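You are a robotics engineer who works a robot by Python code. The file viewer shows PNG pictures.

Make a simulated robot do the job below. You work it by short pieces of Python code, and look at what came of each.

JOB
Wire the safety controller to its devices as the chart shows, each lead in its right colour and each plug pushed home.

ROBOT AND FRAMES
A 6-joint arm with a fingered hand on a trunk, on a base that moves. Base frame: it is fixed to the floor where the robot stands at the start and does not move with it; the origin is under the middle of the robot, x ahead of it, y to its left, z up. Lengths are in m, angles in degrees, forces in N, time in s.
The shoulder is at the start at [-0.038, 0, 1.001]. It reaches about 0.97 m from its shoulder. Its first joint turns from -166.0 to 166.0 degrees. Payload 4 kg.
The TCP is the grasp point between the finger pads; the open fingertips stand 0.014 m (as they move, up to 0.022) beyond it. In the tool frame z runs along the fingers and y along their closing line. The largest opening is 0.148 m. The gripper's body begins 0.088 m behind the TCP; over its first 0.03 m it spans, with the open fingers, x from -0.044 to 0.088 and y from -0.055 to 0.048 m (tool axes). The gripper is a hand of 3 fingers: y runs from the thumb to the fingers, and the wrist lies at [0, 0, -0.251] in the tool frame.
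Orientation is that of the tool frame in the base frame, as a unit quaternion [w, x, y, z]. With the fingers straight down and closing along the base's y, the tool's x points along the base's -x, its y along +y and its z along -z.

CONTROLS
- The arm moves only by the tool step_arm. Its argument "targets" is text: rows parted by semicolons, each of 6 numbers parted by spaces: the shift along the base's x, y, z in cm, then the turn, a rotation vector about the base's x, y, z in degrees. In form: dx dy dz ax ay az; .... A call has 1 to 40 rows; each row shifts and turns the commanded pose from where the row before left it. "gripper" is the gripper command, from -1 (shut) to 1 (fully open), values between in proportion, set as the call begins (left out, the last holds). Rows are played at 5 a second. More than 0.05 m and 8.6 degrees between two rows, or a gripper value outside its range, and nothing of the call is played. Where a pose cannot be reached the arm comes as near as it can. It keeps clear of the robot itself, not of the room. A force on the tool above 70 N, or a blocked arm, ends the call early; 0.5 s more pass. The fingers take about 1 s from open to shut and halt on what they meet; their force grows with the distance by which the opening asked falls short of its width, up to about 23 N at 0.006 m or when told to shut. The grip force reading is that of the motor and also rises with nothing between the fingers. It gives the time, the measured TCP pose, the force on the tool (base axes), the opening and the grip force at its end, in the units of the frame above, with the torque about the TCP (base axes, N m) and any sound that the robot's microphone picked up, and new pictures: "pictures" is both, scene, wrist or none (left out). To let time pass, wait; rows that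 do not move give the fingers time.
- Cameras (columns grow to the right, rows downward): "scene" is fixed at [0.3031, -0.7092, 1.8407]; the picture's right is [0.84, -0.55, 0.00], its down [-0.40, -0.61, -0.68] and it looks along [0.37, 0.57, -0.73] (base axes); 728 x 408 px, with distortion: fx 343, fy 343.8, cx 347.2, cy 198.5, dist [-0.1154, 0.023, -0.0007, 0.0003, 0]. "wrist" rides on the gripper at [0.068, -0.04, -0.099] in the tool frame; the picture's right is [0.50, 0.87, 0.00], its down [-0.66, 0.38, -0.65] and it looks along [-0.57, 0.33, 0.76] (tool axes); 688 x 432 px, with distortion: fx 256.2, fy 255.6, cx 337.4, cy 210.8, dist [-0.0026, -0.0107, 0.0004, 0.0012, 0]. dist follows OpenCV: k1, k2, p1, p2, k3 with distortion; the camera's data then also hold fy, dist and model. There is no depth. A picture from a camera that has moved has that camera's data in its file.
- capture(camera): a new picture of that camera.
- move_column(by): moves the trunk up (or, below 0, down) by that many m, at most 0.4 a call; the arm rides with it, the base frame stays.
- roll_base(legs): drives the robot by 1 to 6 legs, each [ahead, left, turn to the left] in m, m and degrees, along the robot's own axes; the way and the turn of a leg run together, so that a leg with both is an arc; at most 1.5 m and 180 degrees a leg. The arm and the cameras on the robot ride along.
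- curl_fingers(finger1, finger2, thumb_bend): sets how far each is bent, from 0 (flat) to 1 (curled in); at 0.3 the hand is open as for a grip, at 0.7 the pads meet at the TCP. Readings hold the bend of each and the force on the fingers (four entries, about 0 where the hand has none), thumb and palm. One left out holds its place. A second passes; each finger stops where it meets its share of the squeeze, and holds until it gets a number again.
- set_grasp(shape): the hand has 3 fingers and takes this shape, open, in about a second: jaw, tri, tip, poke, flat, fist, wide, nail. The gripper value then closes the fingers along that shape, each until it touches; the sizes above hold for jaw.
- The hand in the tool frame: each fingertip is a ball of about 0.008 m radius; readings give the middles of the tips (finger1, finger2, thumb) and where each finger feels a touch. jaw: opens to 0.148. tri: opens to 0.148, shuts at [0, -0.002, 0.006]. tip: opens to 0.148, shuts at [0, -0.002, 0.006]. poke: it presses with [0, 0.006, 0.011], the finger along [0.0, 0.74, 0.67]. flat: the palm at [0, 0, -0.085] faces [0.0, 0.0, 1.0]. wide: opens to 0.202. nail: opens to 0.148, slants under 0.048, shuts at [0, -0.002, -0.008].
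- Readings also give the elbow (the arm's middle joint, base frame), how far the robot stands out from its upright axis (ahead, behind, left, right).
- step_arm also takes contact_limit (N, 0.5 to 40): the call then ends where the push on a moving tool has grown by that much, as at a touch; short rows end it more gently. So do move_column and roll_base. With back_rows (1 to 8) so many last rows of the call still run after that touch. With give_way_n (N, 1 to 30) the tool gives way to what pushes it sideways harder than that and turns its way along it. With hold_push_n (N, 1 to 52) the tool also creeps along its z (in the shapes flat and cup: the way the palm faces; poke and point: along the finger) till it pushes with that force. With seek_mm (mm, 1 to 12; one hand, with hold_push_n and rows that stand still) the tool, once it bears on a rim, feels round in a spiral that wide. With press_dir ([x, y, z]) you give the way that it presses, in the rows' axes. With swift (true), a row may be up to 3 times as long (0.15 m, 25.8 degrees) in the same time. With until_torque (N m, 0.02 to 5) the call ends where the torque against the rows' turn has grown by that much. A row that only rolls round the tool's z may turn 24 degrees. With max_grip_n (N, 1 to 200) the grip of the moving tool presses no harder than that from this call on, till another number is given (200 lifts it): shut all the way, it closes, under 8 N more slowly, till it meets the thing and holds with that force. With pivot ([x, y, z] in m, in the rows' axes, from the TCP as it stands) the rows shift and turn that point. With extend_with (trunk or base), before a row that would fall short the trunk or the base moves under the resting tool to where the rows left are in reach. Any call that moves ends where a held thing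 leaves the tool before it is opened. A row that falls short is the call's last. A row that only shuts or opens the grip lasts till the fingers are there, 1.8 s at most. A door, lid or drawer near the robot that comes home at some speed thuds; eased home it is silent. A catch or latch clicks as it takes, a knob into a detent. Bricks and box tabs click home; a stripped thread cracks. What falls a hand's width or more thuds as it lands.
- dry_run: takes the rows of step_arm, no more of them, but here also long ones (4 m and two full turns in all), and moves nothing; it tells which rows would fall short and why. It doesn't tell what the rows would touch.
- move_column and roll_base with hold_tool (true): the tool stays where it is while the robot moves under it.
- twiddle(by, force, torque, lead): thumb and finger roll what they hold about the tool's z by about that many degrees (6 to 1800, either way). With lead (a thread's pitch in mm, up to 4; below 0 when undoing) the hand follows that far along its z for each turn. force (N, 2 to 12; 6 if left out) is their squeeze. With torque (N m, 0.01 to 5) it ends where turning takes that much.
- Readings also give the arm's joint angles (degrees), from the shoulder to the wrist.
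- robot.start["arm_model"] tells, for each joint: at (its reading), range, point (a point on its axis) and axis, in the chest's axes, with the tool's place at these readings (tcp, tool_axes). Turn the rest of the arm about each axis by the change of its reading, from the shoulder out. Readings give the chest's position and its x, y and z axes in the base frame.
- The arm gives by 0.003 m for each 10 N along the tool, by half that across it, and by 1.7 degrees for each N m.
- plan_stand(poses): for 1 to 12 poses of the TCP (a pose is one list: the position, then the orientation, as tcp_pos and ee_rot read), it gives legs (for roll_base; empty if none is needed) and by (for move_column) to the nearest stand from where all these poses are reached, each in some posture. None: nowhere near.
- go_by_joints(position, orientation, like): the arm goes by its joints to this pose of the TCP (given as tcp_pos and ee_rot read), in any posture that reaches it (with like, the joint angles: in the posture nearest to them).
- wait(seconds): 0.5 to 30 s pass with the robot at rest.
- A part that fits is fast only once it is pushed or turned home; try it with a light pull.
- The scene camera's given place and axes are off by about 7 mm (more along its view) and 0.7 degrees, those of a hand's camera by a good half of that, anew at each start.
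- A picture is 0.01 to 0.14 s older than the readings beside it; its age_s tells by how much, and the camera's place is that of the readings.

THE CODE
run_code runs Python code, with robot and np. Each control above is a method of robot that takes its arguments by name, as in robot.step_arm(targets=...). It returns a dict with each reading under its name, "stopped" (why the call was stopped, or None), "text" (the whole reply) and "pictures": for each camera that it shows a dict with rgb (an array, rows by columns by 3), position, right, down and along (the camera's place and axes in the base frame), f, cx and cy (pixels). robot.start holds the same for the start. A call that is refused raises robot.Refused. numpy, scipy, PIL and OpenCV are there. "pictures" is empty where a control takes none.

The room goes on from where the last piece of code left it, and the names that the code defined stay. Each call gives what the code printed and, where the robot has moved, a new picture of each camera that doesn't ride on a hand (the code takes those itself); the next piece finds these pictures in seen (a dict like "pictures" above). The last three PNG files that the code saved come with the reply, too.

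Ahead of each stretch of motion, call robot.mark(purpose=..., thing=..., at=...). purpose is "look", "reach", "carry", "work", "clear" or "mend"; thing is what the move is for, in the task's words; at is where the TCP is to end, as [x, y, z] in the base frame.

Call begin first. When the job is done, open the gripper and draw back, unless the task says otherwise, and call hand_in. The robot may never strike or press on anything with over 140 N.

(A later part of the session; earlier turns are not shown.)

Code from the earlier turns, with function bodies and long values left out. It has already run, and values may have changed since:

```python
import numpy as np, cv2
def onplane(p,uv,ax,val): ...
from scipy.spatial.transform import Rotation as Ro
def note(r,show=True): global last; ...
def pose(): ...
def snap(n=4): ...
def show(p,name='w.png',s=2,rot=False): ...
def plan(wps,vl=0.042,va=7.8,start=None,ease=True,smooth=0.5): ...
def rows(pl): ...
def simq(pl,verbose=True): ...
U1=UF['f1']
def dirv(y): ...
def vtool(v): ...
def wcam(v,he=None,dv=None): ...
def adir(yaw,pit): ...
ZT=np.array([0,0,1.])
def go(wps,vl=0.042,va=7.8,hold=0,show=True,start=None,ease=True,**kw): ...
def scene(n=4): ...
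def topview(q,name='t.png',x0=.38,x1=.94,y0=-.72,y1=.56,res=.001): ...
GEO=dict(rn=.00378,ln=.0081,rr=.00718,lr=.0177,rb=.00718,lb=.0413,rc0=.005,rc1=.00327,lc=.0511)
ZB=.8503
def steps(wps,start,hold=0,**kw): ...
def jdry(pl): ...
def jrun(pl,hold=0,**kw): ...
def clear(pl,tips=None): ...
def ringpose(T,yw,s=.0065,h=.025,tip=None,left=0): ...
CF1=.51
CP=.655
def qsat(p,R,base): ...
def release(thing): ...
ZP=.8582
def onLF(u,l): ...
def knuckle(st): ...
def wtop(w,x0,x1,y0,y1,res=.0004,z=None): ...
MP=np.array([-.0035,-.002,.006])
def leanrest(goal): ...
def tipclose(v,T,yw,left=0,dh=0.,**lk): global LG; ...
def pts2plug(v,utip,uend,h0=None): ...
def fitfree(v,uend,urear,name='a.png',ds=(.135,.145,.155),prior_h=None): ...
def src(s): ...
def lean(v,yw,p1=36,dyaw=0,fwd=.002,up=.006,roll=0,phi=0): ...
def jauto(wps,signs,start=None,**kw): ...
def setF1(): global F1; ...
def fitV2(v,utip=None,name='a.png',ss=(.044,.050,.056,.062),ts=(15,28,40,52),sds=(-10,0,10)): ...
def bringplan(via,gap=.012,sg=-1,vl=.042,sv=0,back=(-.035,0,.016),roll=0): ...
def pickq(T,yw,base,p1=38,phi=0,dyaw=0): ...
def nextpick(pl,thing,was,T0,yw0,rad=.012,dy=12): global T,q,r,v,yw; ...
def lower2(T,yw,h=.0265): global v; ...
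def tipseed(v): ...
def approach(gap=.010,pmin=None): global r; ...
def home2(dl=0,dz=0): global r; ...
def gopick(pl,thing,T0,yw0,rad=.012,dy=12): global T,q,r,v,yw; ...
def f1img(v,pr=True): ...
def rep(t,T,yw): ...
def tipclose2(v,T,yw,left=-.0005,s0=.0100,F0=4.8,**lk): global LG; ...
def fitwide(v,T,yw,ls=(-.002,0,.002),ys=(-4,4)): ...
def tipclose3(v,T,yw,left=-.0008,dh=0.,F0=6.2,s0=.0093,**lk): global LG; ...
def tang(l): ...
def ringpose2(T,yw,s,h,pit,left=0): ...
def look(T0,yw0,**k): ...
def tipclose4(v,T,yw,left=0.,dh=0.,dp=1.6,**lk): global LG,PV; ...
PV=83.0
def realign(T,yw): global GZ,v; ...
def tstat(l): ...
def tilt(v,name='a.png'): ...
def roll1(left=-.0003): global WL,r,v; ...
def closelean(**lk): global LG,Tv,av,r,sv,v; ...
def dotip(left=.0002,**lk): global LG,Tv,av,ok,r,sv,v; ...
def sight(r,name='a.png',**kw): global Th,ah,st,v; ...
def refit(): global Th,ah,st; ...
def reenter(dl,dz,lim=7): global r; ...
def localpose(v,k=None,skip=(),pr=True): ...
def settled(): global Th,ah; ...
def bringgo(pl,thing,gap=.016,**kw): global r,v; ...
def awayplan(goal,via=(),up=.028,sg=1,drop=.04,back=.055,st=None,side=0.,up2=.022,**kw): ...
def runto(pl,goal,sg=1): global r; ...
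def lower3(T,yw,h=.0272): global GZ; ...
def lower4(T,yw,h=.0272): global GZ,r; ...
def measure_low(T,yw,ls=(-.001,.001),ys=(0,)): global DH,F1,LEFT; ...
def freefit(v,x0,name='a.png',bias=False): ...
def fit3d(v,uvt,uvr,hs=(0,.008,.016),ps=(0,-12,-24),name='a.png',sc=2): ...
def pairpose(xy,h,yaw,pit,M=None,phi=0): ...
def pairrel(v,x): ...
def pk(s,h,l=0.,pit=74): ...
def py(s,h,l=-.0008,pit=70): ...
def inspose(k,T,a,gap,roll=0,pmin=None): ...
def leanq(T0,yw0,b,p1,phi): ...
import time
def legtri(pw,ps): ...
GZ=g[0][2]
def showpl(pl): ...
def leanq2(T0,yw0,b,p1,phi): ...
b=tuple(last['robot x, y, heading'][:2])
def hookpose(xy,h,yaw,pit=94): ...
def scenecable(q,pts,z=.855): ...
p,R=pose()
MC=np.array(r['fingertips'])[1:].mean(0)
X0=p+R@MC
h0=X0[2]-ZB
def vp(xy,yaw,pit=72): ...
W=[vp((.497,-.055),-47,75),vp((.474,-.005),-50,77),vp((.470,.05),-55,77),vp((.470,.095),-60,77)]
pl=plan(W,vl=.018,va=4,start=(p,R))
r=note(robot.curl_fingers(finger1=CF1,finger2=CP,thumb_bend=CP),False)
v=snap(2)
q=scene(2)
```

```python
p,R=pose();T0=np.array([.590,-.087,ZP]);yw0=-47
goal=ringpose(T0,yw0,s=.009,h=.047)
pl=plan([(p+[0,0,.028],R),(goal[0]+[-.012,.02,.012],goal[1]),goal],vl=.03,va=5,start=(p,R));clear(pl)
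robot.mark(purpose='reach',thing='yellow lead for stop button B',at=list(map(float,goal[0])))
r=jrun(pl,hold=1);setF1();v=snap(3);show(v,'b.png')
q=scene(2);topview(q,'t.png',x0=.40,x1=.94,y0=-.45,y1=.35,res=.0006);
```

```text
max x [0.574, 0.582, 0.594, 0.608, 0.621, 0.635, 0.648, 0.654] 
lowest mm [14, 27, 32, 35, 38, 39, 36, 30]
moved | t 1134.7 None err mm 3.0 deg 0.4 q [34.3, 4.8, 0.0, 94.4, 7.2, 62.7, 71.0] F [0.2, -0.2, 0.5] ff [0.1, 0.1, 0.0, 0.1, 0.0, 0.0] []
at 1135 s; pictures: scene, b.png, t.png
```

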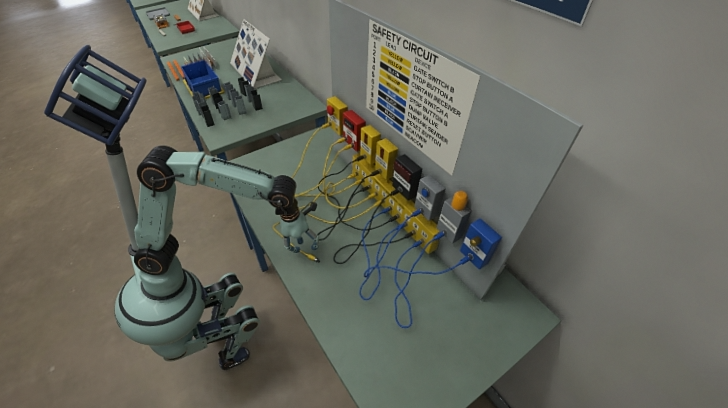

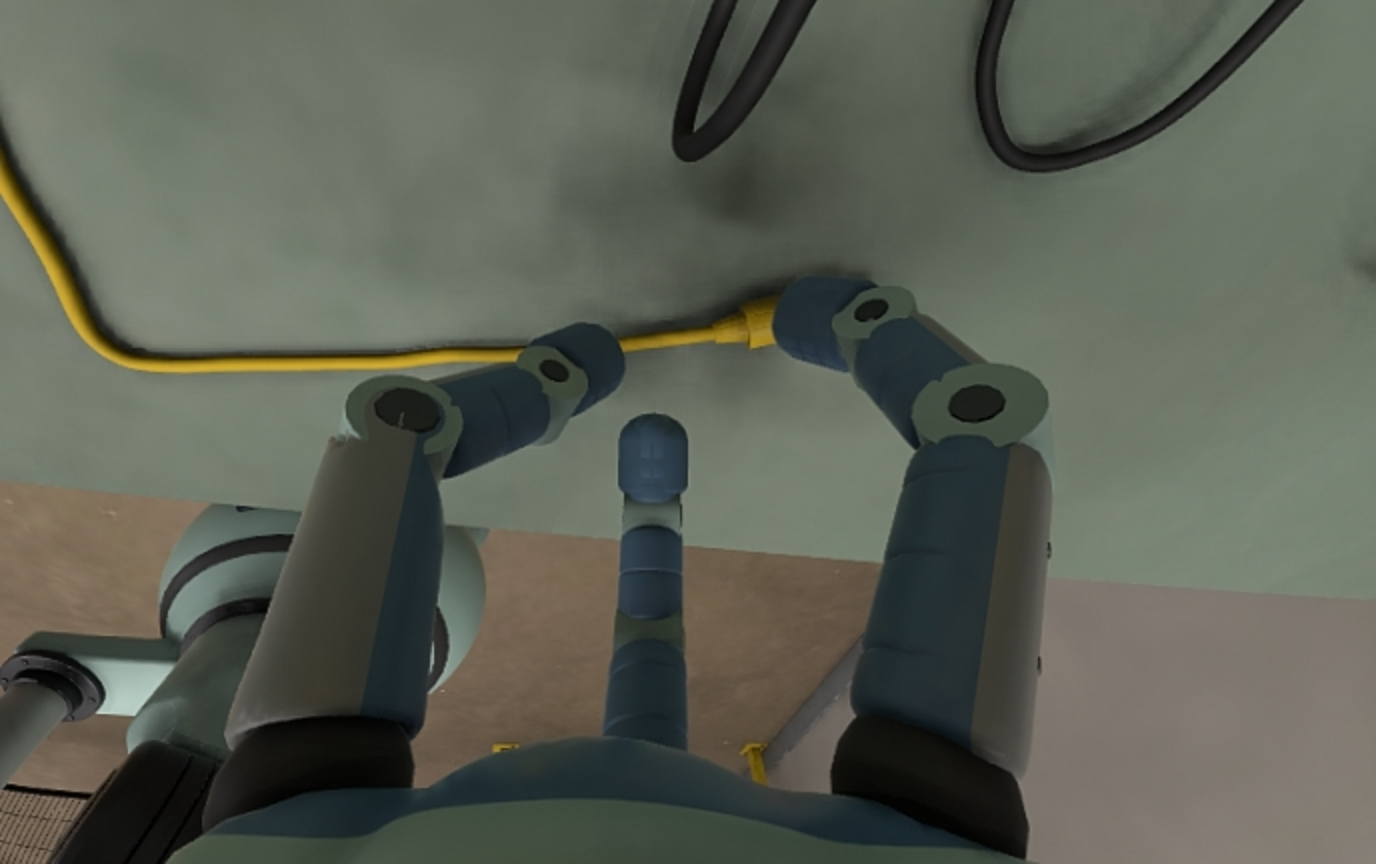

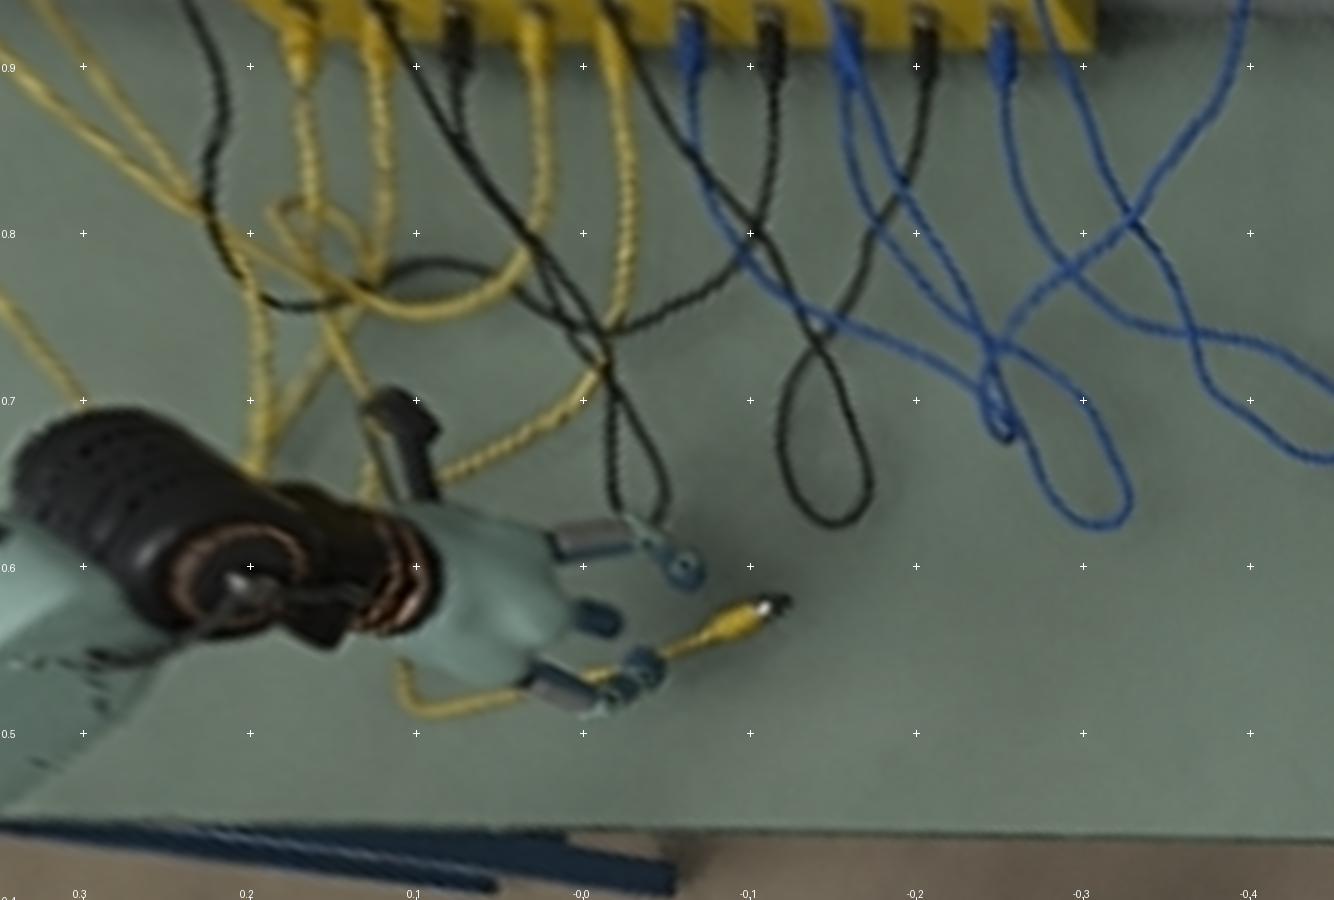

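```python
c=wcam(v);B_=onplane(c,np.array([715,333.5])/2-.25,2,ZP);S_=onplane(c,np.array([752,327])/2-.25,2,ZP);print(B_,S_,np.degrees(np.arctan2(*(S_-B_)[1::-1])))
yw=-68.;T=B_+dirv(yw)*.0555;print(T)
for p1,phi in((39,0),(39,-8),(39,-12),(41,-12)): print(p1,phi,leanq2(T,yw,b,p1,phi))
```

```text
[ 0.55868472 -0.07226278  0.8582    ] [ 0.56316643 -0.08351468  0.8582    ] -68.28228664823678
[ 0.57947539 -0.12372148  0.8582    ]
39 0 [35, 10, 92, 4, 61, 93] -> [17, -2, 122, -74, 36, 172] err 0.008
39 -8 [35, 10, 92, 4, 61, 93] -> [15, 0, 120, -71, 43, 165] err 0.000
39 -12 [35, 10, 92, 4, 61, 93] -> [14, 1, 118, -70, 46, 161] err 0.000
41 -12 [35, 10, 92, 4, 61, 93] -> [14, 1, 117, -66, 46, 157] err 0.000
at 1135 s; pictures: none, as the robot has not moved
```

```python
T,yw=lower4(T,yw,h=.0275);print(T,yw,r['stopped'],r['ft_force'],r['finger forces'])
```

```text
plug tip [ 0.5829 -0.1202] yaw -65.7 63 60 sc [55, 55, 30, 25, 23, 19]
plug tip [ 0.5829 -0.1201] yaw -65.7 63 60 sc [55, 55, 55, 33, 30]
f1 s 6.4 left -2.5 up 17.8
f2 s 58.7 left -17.3 up 11.4
th s 57.7 left 13.0 up 11.2
tip [ 0.5831 -0.1201  0.8587] yaw -65.8 pitch -0.0 63 60 bias [0.03]
f1 from picture r 45.2 left 2.4 (reading 43.4 1.0) score 4.2
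z offset -2.4 fitz 0.5 -> dh -1.0 F1 43.7
-> DH -1.0 LEFT -0.6
[ 0.58287205 -0.12014916  0.8582    ] -65.66993020355687 None [0.2, 0.5, 0.7] [0.1, 0.0, 0.0, 0.0, 0.1, 0.0]
at 1136 s; pictures: scene, a.png, b.png
```

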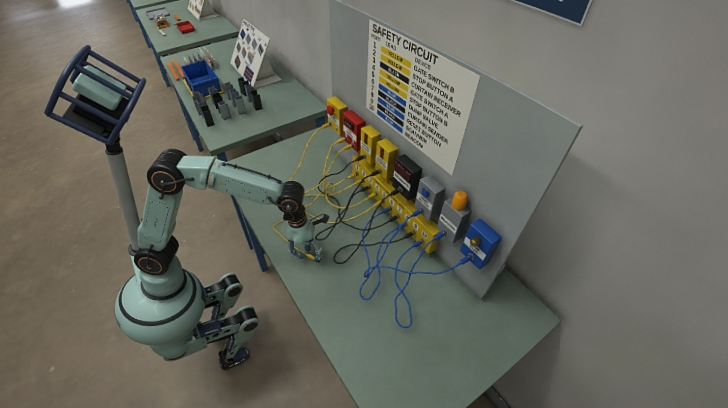

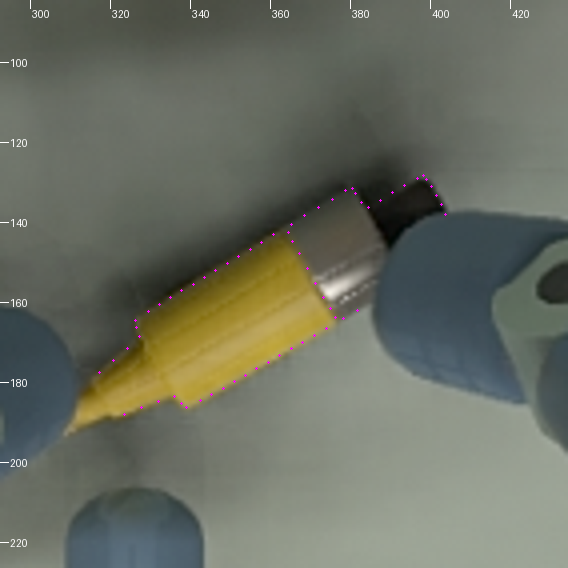

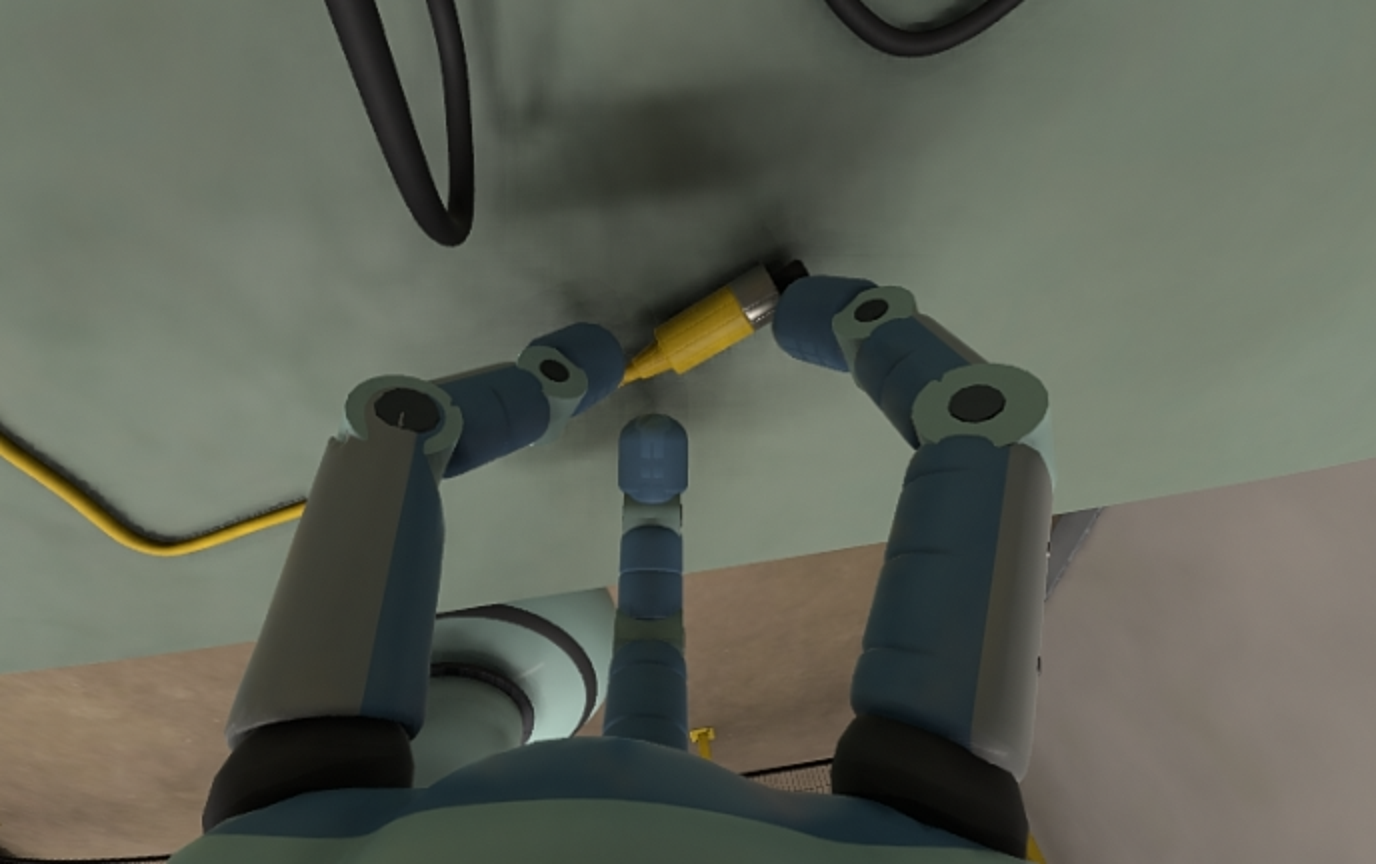

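```python
time.sleep(.5)
T,yw=measure_low(T,yw,ls=(-.001,.001));print(vtool(v)[0],pose()[0],GZ)
for p1,phi in((39,-8),(39,-11)): print(p1,phi,leanq2(T,yw,b,p1,phi))
```

```text
plug tip [ 0.5829 -0.1201] yaw -65.7 63 60 sc [55, 55, 53, 37, 33, 32]
plug tip [ 0.5829 -0.1201] yaw -65.7 63 60 sc [55, 55, 55, 33, 31]
f1 s 6.3 left -2.5 up 17.8
f2 s 58.7 left -17.3 up 11.4
th s 57.7 left 13.0 up 11.2
tip [ 0.5831 -0.1201  0.8588] yaw -65.8 pitch -0.0 63 60 bias [0.02]
f1 from picture r 45.4 left 2.7 (reading 43.4 1.0) score 4.1
z offset -2.4 fitz 0.6 -> dh -1.0 F1 43.8
-> DH -0.9 LEFT -0.6
[ 0.56040203 -0.07527307  0.87605803] [ 0.5595 -0.0733  0.8763] 0.8784605996557665
39 -8 [35, 10, 92, 5, 61, 90] -> [15, -1, 121, -73, 41, 165] err 0.000
39 -11 [35, 10, 92, 5, 61, 90] -> [14, 0, 120, -72, 43, 162] err 0.000
at 1136 s; pictures: a.png, b.png
```

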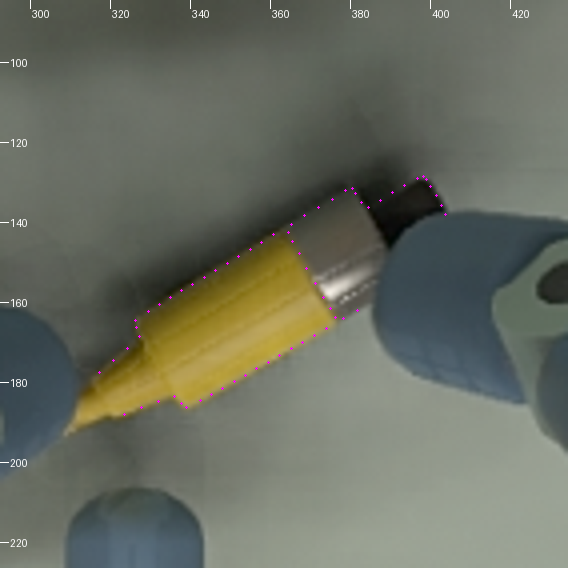

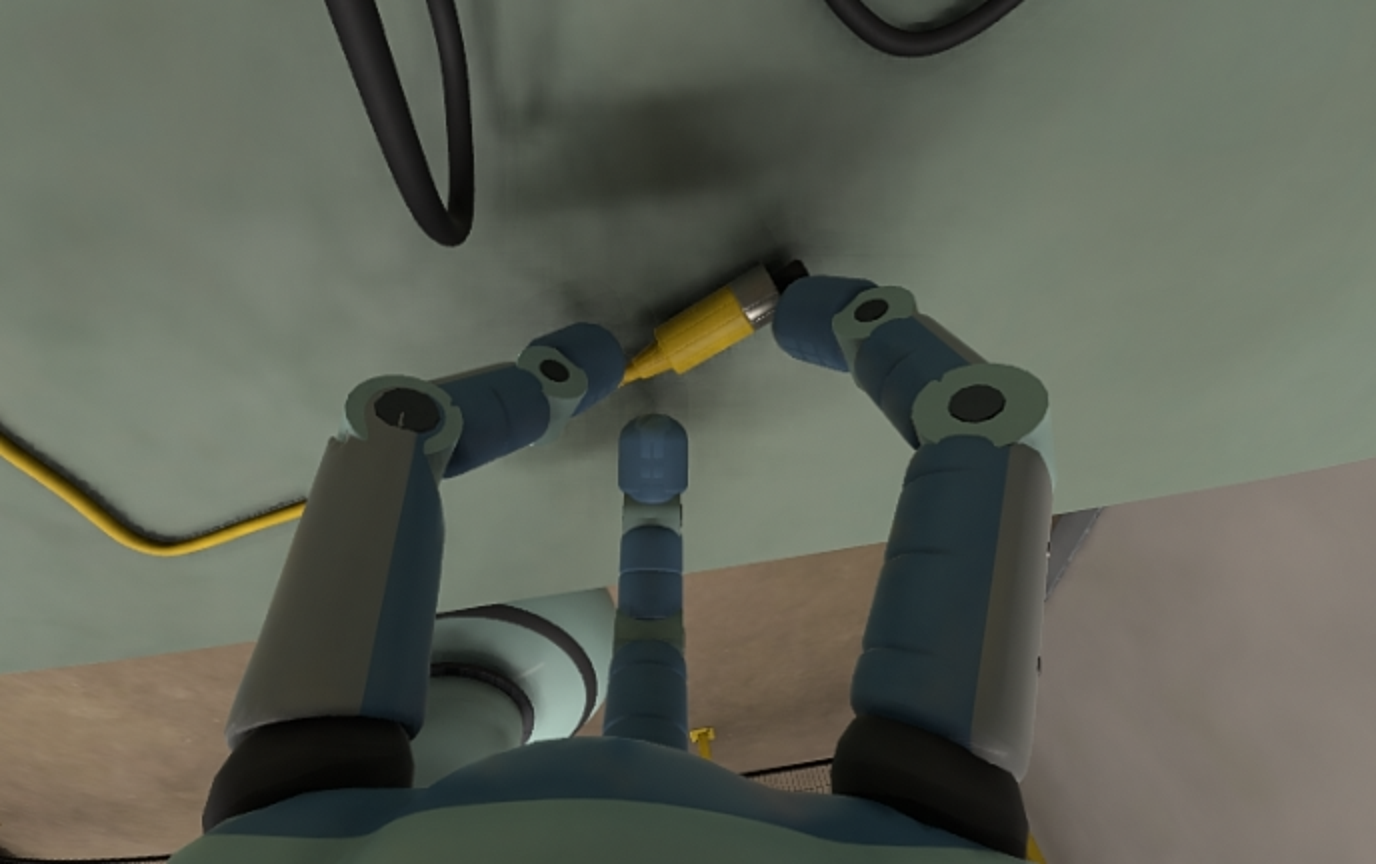

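```python
F1=U1*.0436+ZT*.006
g=ringpose(T,yw,s=.0093,h=.0262,left=-.0004);GZ=g[0][2]
robot.mark(purpose='reach',thing='yellow lead',at=list(map(float,g[0])))
r=go([g],vl=.005,va=3,start=vtool(v),hold=1,show=False)
T,yw=measure_low(T,yw,ls=(-.001,.001))
```

```text
plug tip [ 0.5817 -0.1206] yaw -65.6 59 56 sc [51, 50, 42, 33, 32, 27]
plug tip [ 0.5817 -0.1206] yaw -65.6 58 54 sc [51, 51, 51, 43, 31]
f1 s 10.0 left 0.4 up 20.1
f2 s 62.0 left -15.5 up 13.3
th s 61.6 left 14.8 up 13.4
tip [ 0.5821 -0.1204  0.8591] yaw -65.7 pitch -0.0 58 55 bias [0.01]
f1 from picture r 45.4 left 2.4 (reading 43.4 1.0) score 4.9
z offset 1.0 fitz 0.9 -> dh 0.1 F1 43.8
-> DH -0.4 LEFT -0.4
at 1137 s; pictures: scene, a.png, b.png
```

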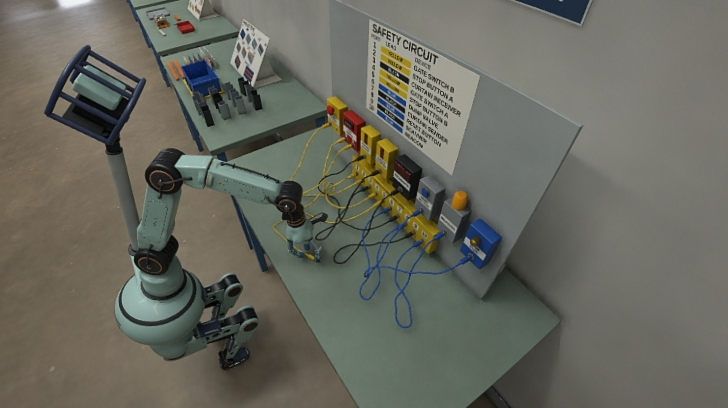

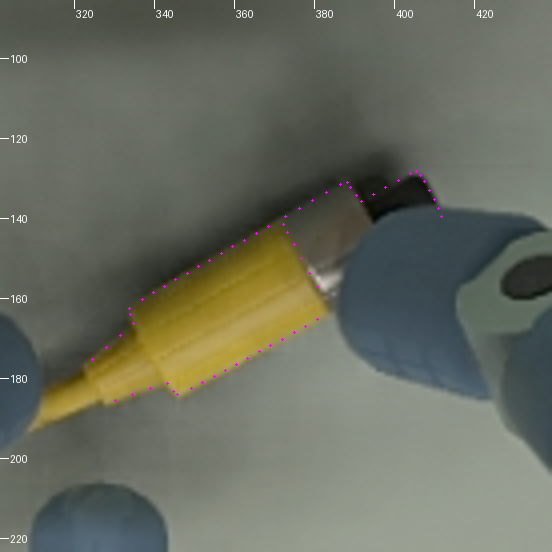

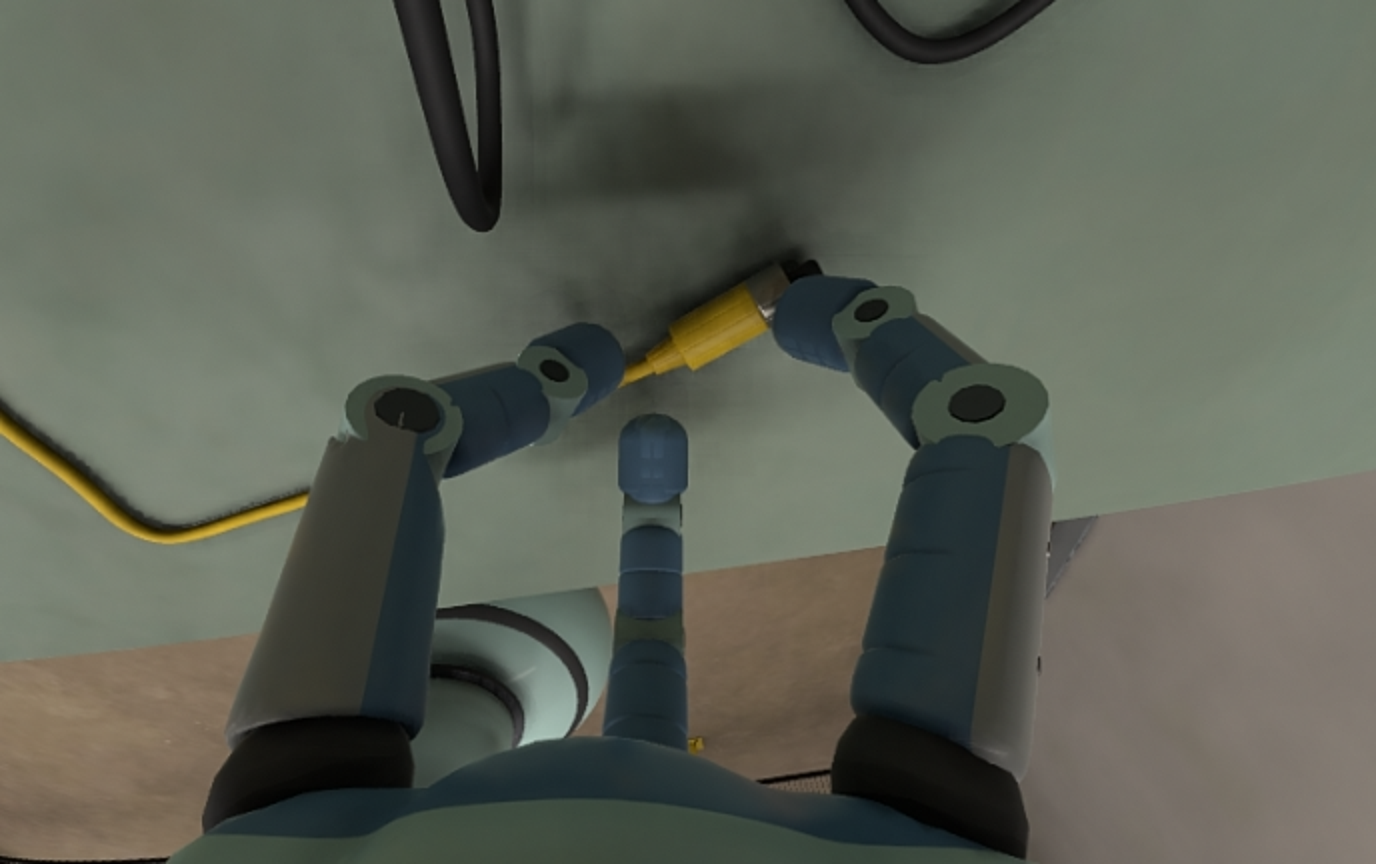

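```python
DH=-.0005;F1=U1*.0436+ZT*.006
res=dotip(left=-.0004,p1=39,phi=-10,up=.009,fwd=0.)
```

```text
n 12 q end [ 14.  -1. 120. -72.  42. 162.] min [ 14.  -1.  92. -72.  40.  90.] max [ 35.  10. 120.   5.  61. 162.] maxstep [ 4.  3.  5. 16.  7. 15.] err 0.000
dry: every row is in reach
1138.3 [4.4, 0.0, 0.0, 0.0, 0.0, 0.0] h [19.3 14.2 14.2] s 2.6 l 0.7 back 28 left 9 d 6.3
1139.7 [7.5, 4.6, 0.0, 0.1, 6.5, 0.0] h [18.3 10.8 14.1] s 3.5 l -0.4 back 1 left -5 d 8.2
False
at 1140 s; pictures: scene, b.png
```

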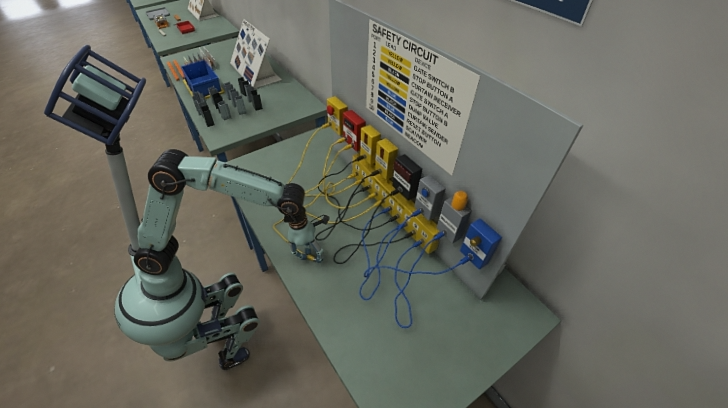

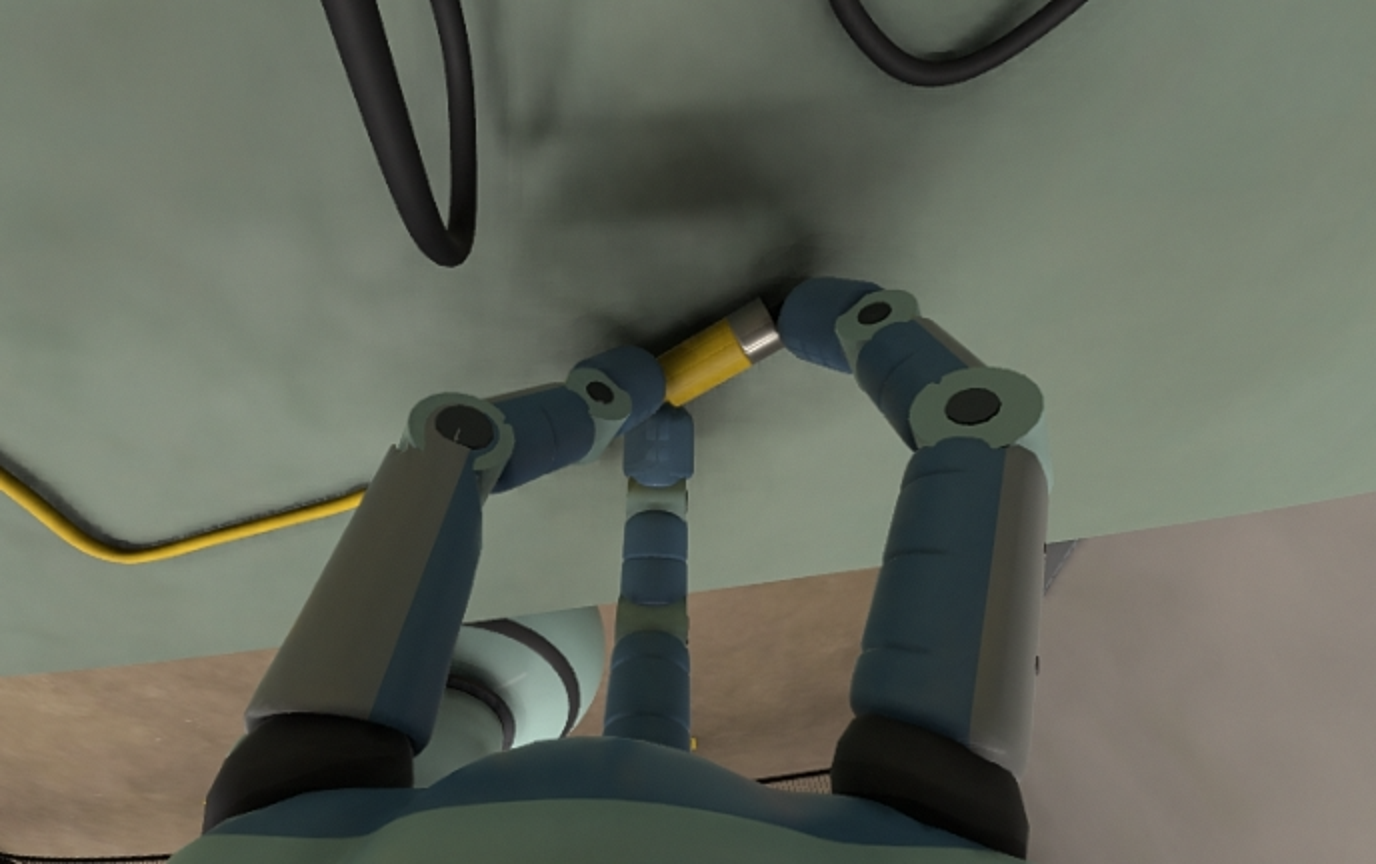

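```python
Tk=T.copy();T=Tk-dirv(yw)*.004
x=tilt(v);print(x,np.degrees(x[2:4]))
a_=adir(x[2],x[3]);Tn=np.r_[x[:2],ZP]+dirv(np.degrees(x[2]))*.0085
pairrel(v,np.r_[Tn,x[2],0.]);print(r['ft_force'],r['fingertips'],r['touch'])
```

```text
tilt 0.3 dyaw 1.4 pivot fwd -0.1 left 0.4 | cone above pair -2.4 left 2.2 [(42, 0), (42, 0), (42, 0), (42, 1), (42, 0)]
[ 5.76852498e-01 -1.08932384e-01 -1.12018283e+00 -5.64707450e-03
  8.09597063e-04] [-64.1817487   -0.32355354]
f1 s -0.1 left -0.5 up 9.1  h 17.0
f2 s 49.4 left -9.8 up 1.8  h 9.7
th s 48.2 left 5.4 up 5.1  h 13.0
[-0.3, 1.8, 5.1] [[0.0385, 0.0234, 0.0073], [-0.0099, 0.0076, 0.0086], [-0.0012, -0.0049, 0.0054]] [[0.0371, 0.0235, 0.0154], [-0.0066, 0.0017, 0.0102], [0.0011, 0.0009, 0.0086]]
at 1140 s; pictures: a.png
```

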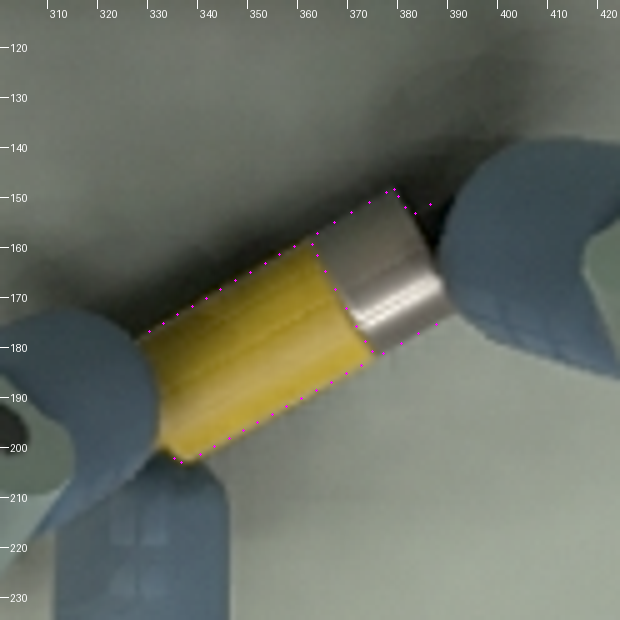

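```python
T=Tn.copy();yw=float(np.degrees(x[2]))
robot.mark(purpose='mend',thing='yellow lead',at=list(map(float,pose()[0])))
r=note(robot.curl_fingers(finger2=CP,thumb_bend=CP),False);tstat(r);print(r['ft_force'])
v=snap(2);show(v,'b.png');x=tilt(v)
```

```text
1140.9 [1.6, 0.5, 0.0, 0.0, 0.0, 0.0] h [18.7 11.  12.4] s -1.0 l -0.1 back 15 left -3 d 7.0
[0.1, -0.9, 3.1]
tilt 8.7 dyaw -3.1 pivot fwd 0.9 left -1.0 | cone above pair 3.9 left -0.0 [(55, 9), (55, 9), (55, 9), (55, 9), (55, 9)]
at 1141 s; pictures: scene, b.png, a.png
```

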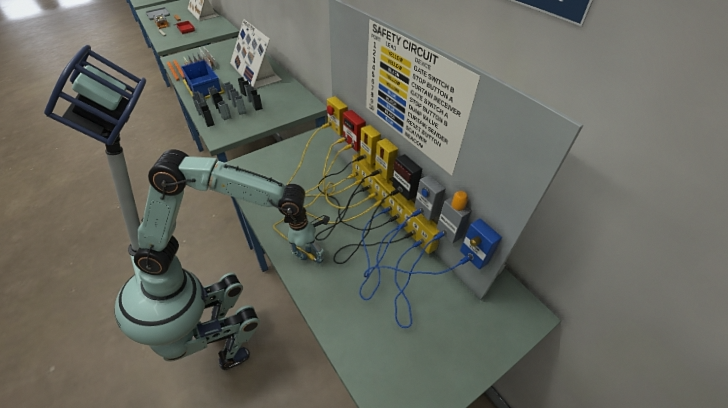

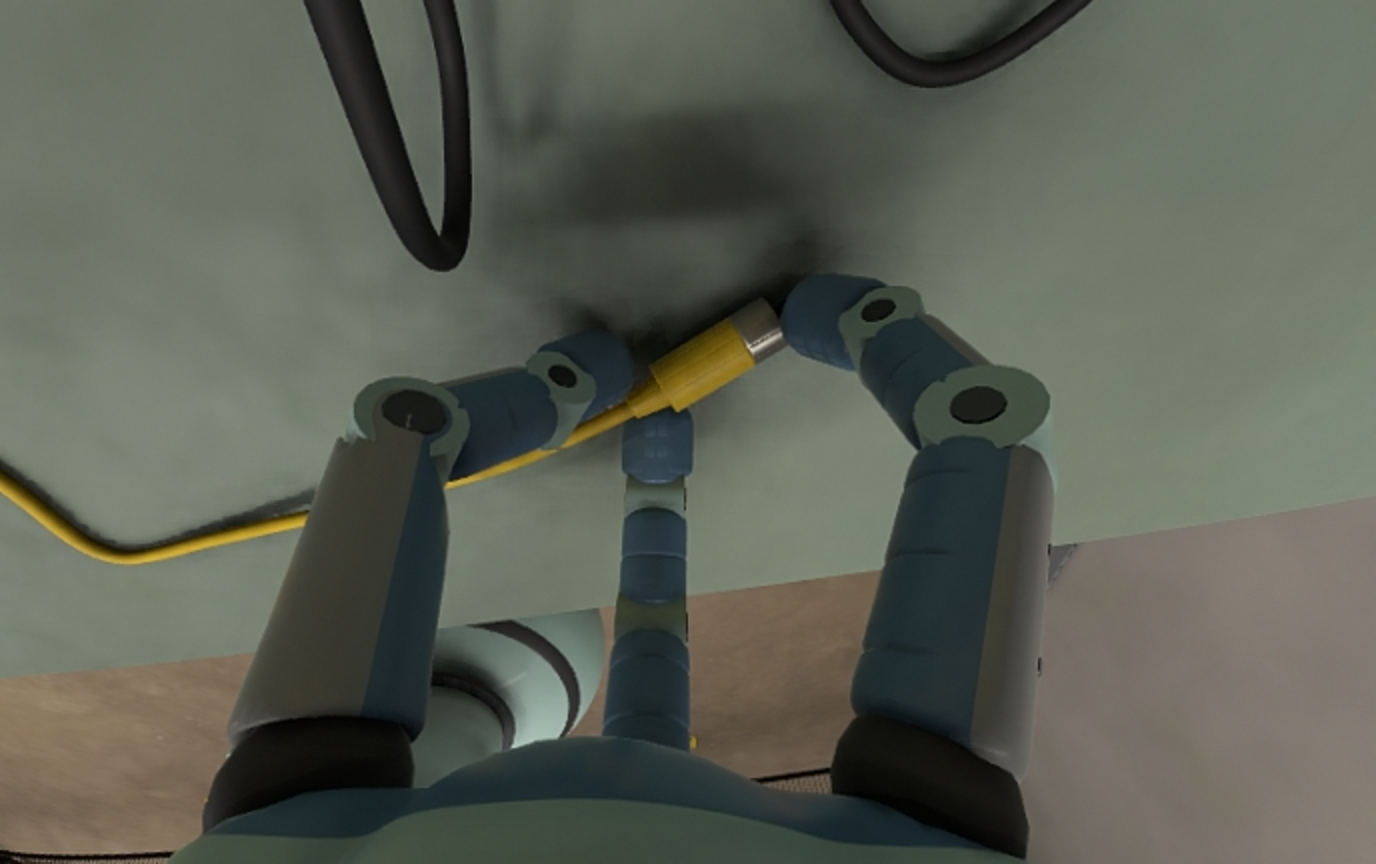

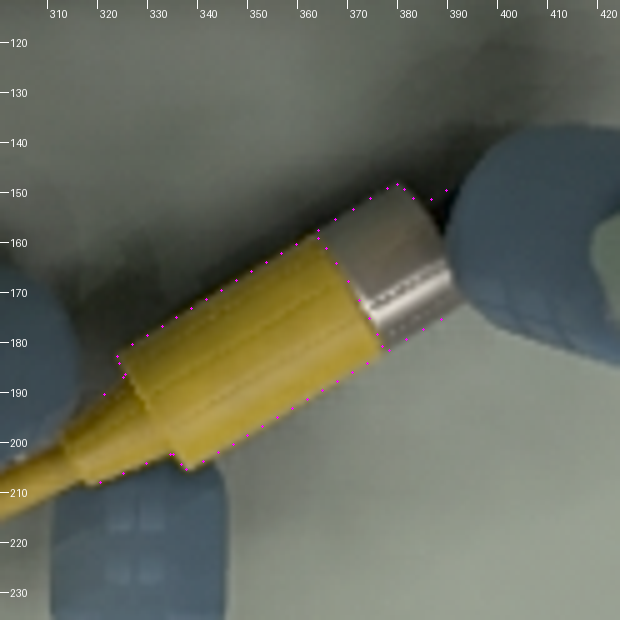

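```python
p,R=vtool(v);tips=np.array(r['fingertips']);Mp=tips[1:].mean(0);X=p+R@Mp
dR=Ro.from_rotvec(dirv(yw+90)*np.radians(3.7)).as_matrix();R2=dR@R
g=(X+dirv(yw)*.0016+[0,0,.0004]-R2@Mp,R2);print('f1 move',(g[0]+R2@tips[0]-p-R@tips[0]).round(4))
robot.mark(purpose='reach',thing='yellow lead',at=list(map(float,g[0])))
pl=plan([g],vl=.002,va=1.9,start=(p,R),ease=False)
r=steps(pl[0],pl[1]);a=tstat(r);print(r['ft_force'],r['fingertips'])
v=snap(1);show(v,'b.png');x=tilt(v)
```

```text
f1 move [ 0.0008 -0.0018 -0.0028]
1141.7 [2.8, 0.1, 0.0, 0.1, 0.1, 0.1] h [14.9 10.8 12. ] s -4.2 l -0.7 back 30 left 3 d 6.1
[0.3, -1.7, 1.9] [[0.0387, 0.023, 0.0056], [-0.0123, 0.009, 0.0069], [-0.0002, -0.0143, 0.0056]]
tilt 19.7 dyaw -2.5 pivot fwd 0.9 left -1.1 | cone above pair 9.9 left 1.0 [(54, 20), (54, 20), (54, 20), (54, 20), (54, 20)]
at 1142 s; pictures: scene, b.png, a.png
```

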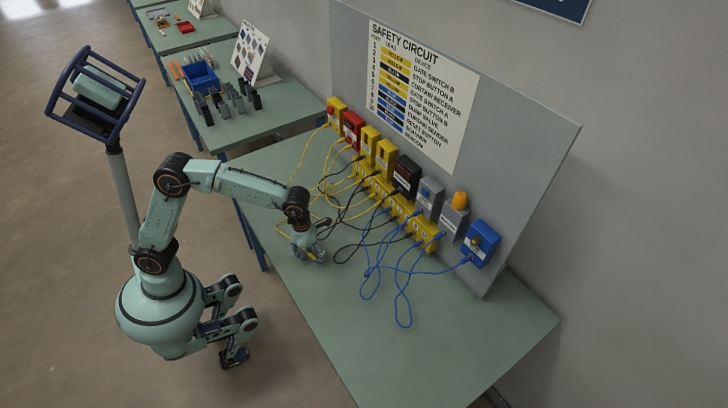

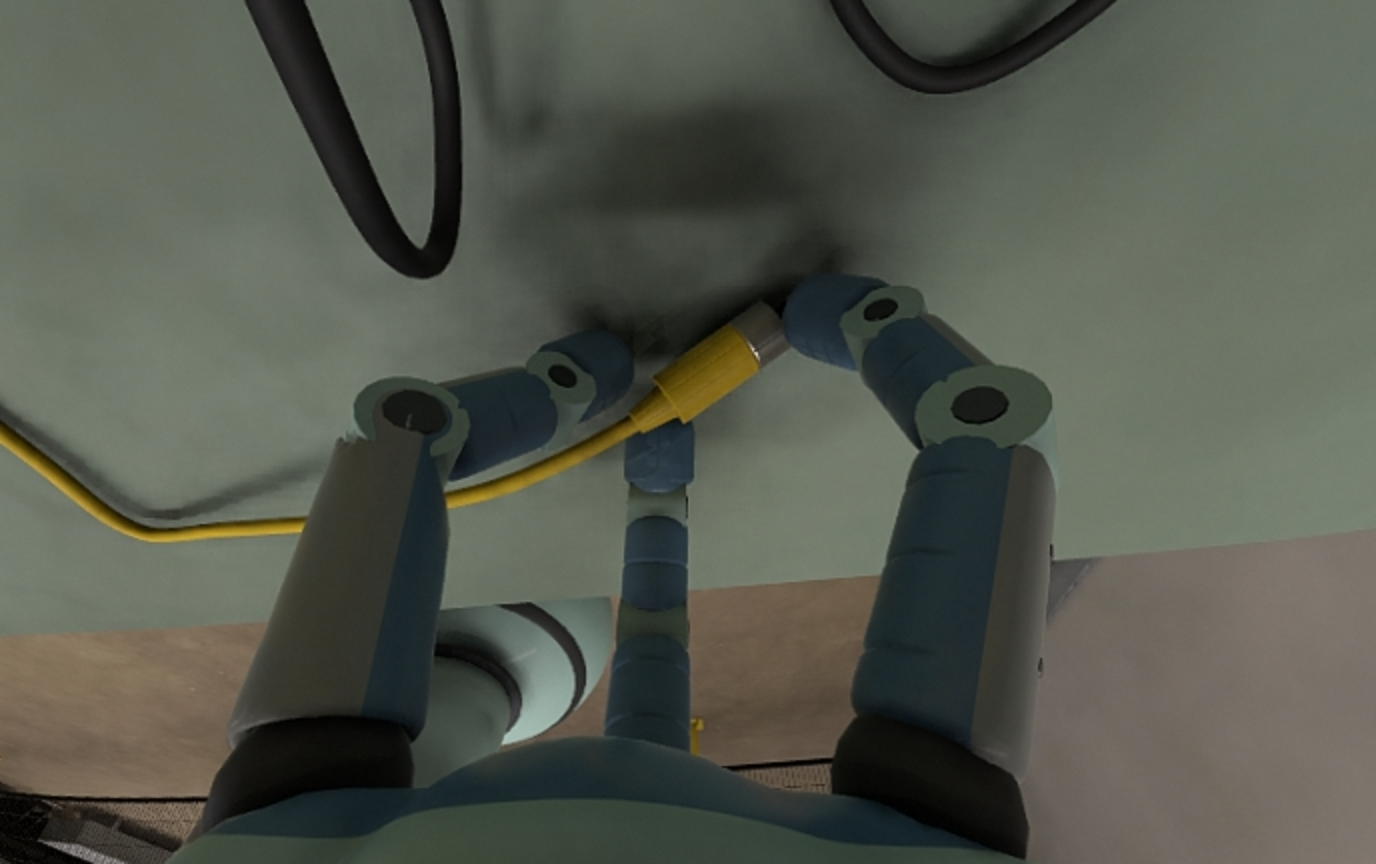

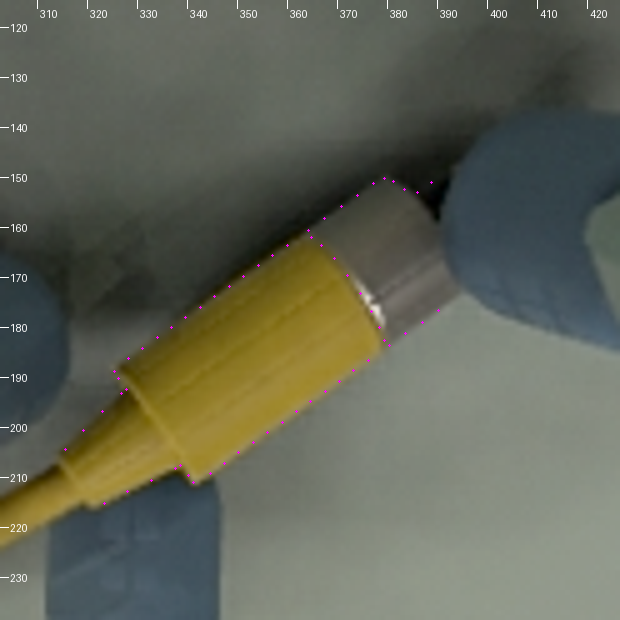

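```python
a_=adir(x[2],x[3]);u_=np.cross(a_,np.cross([0,0,1.],a_));u_/=np.linalg.norm(u_);Tt=np.r_[x[:2],ZB+.00065+x[4]]+u_*.00725+a_*.0085
p,R=vtool(v)
for nm,M in(('open',np.array(r['fingertips'])[1:].mean(0)),('closed',MP),('typ',np.array([-.004,0.,.006]))):
    d=p+R@M-Tt;print(nm,'s %.1f up %.1f left %.1f h %.1f'%(-d@a_*1e3,d@u_*1e3,d@dirv(yw+90)*1e3,((p+R@M)[2]-ZB)*1e3))
print(GEO,np.degrees(np.arcsin(-R[2,2])),Tt)
PVs=PV;PV=86.7;pl=lean(pose(),yw-2,p1=39,phi=-10,up=.009,fwd=-.001);simq(pl);jdry(pl);PV=PVs
```

```text
open s 49.9 up -10.5 left 1.0 h 12.5
closed s 47.6 up -9.2 left 1.8 h 12.9
typ s 47.0 up -9.0 left -0.2 h 12.9
{'rn': 0.0039, 'ln': 0.0085, 'rr': 0.00725, 'lr': 0.0183, 'rb': 0.00725, 'lb': 0.0421, 'rc0': 0.0049, 'rc1': 0.0033, 'lc': 0.0516} 86.84480959760789 [ 0.5803656  -0.11982417  0.85585606]
n 8 q end [ 14.  -0. 120. -71.  43. 162.] min [ 14.  -0.  91. -71.  40.  91.] max [ 34.  10. 120.   4.  62. 162.] maxstep [ 3.  3.  5. 15.  7. 14.] err 0.000
dry: every row is in reach
at 1142 s; pictures: scene
```

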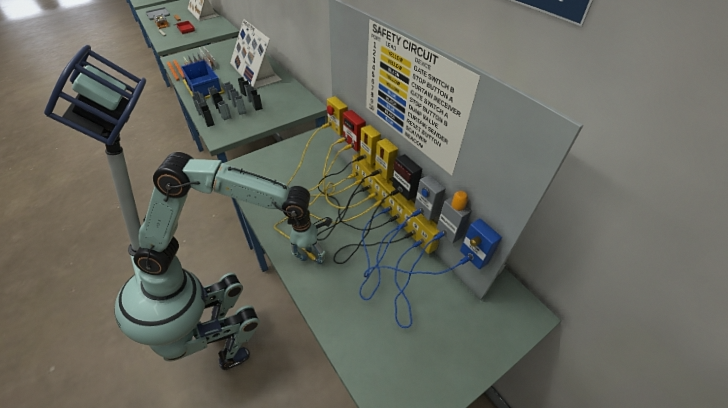

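```python
U_=R@U1;yw=float(np.degrees(np.arctan2(U_[1],U_[0])));print(yw)
PVs=PV;PV=86.8
try: ok=closelean(p1=39,phi=-10,up=.009,fwd=-.001)
finally: PV=PVs
print(ok)
```

```text
-65.48696378600245
1143.0 [2.6, 0.1, 0.0, 0.0, 0.1, 0.1] h [14.4 11.6 12. ] s -5.4 l -0.6 back 47 left 5 d 7.2
moved | t 1145.0 None err mm 1.0 deg 0.4 q [14.5, -0.5, 0.0, 120.0, -71.3, 42.3, 161.5] F [-0.1, 0.2, -0.7] ff [0.1, 0.0, 0.1, 0.0, 0.0, 0.0] []
in V: s 50.1 left -0.1 above 10.0 tilt 31.5 side -7.5 low 19.3 world pitch -6 sc [73, 73, 73, 73, 72]
True
at 1145 s; pictures: scene, b.png, a.png
```

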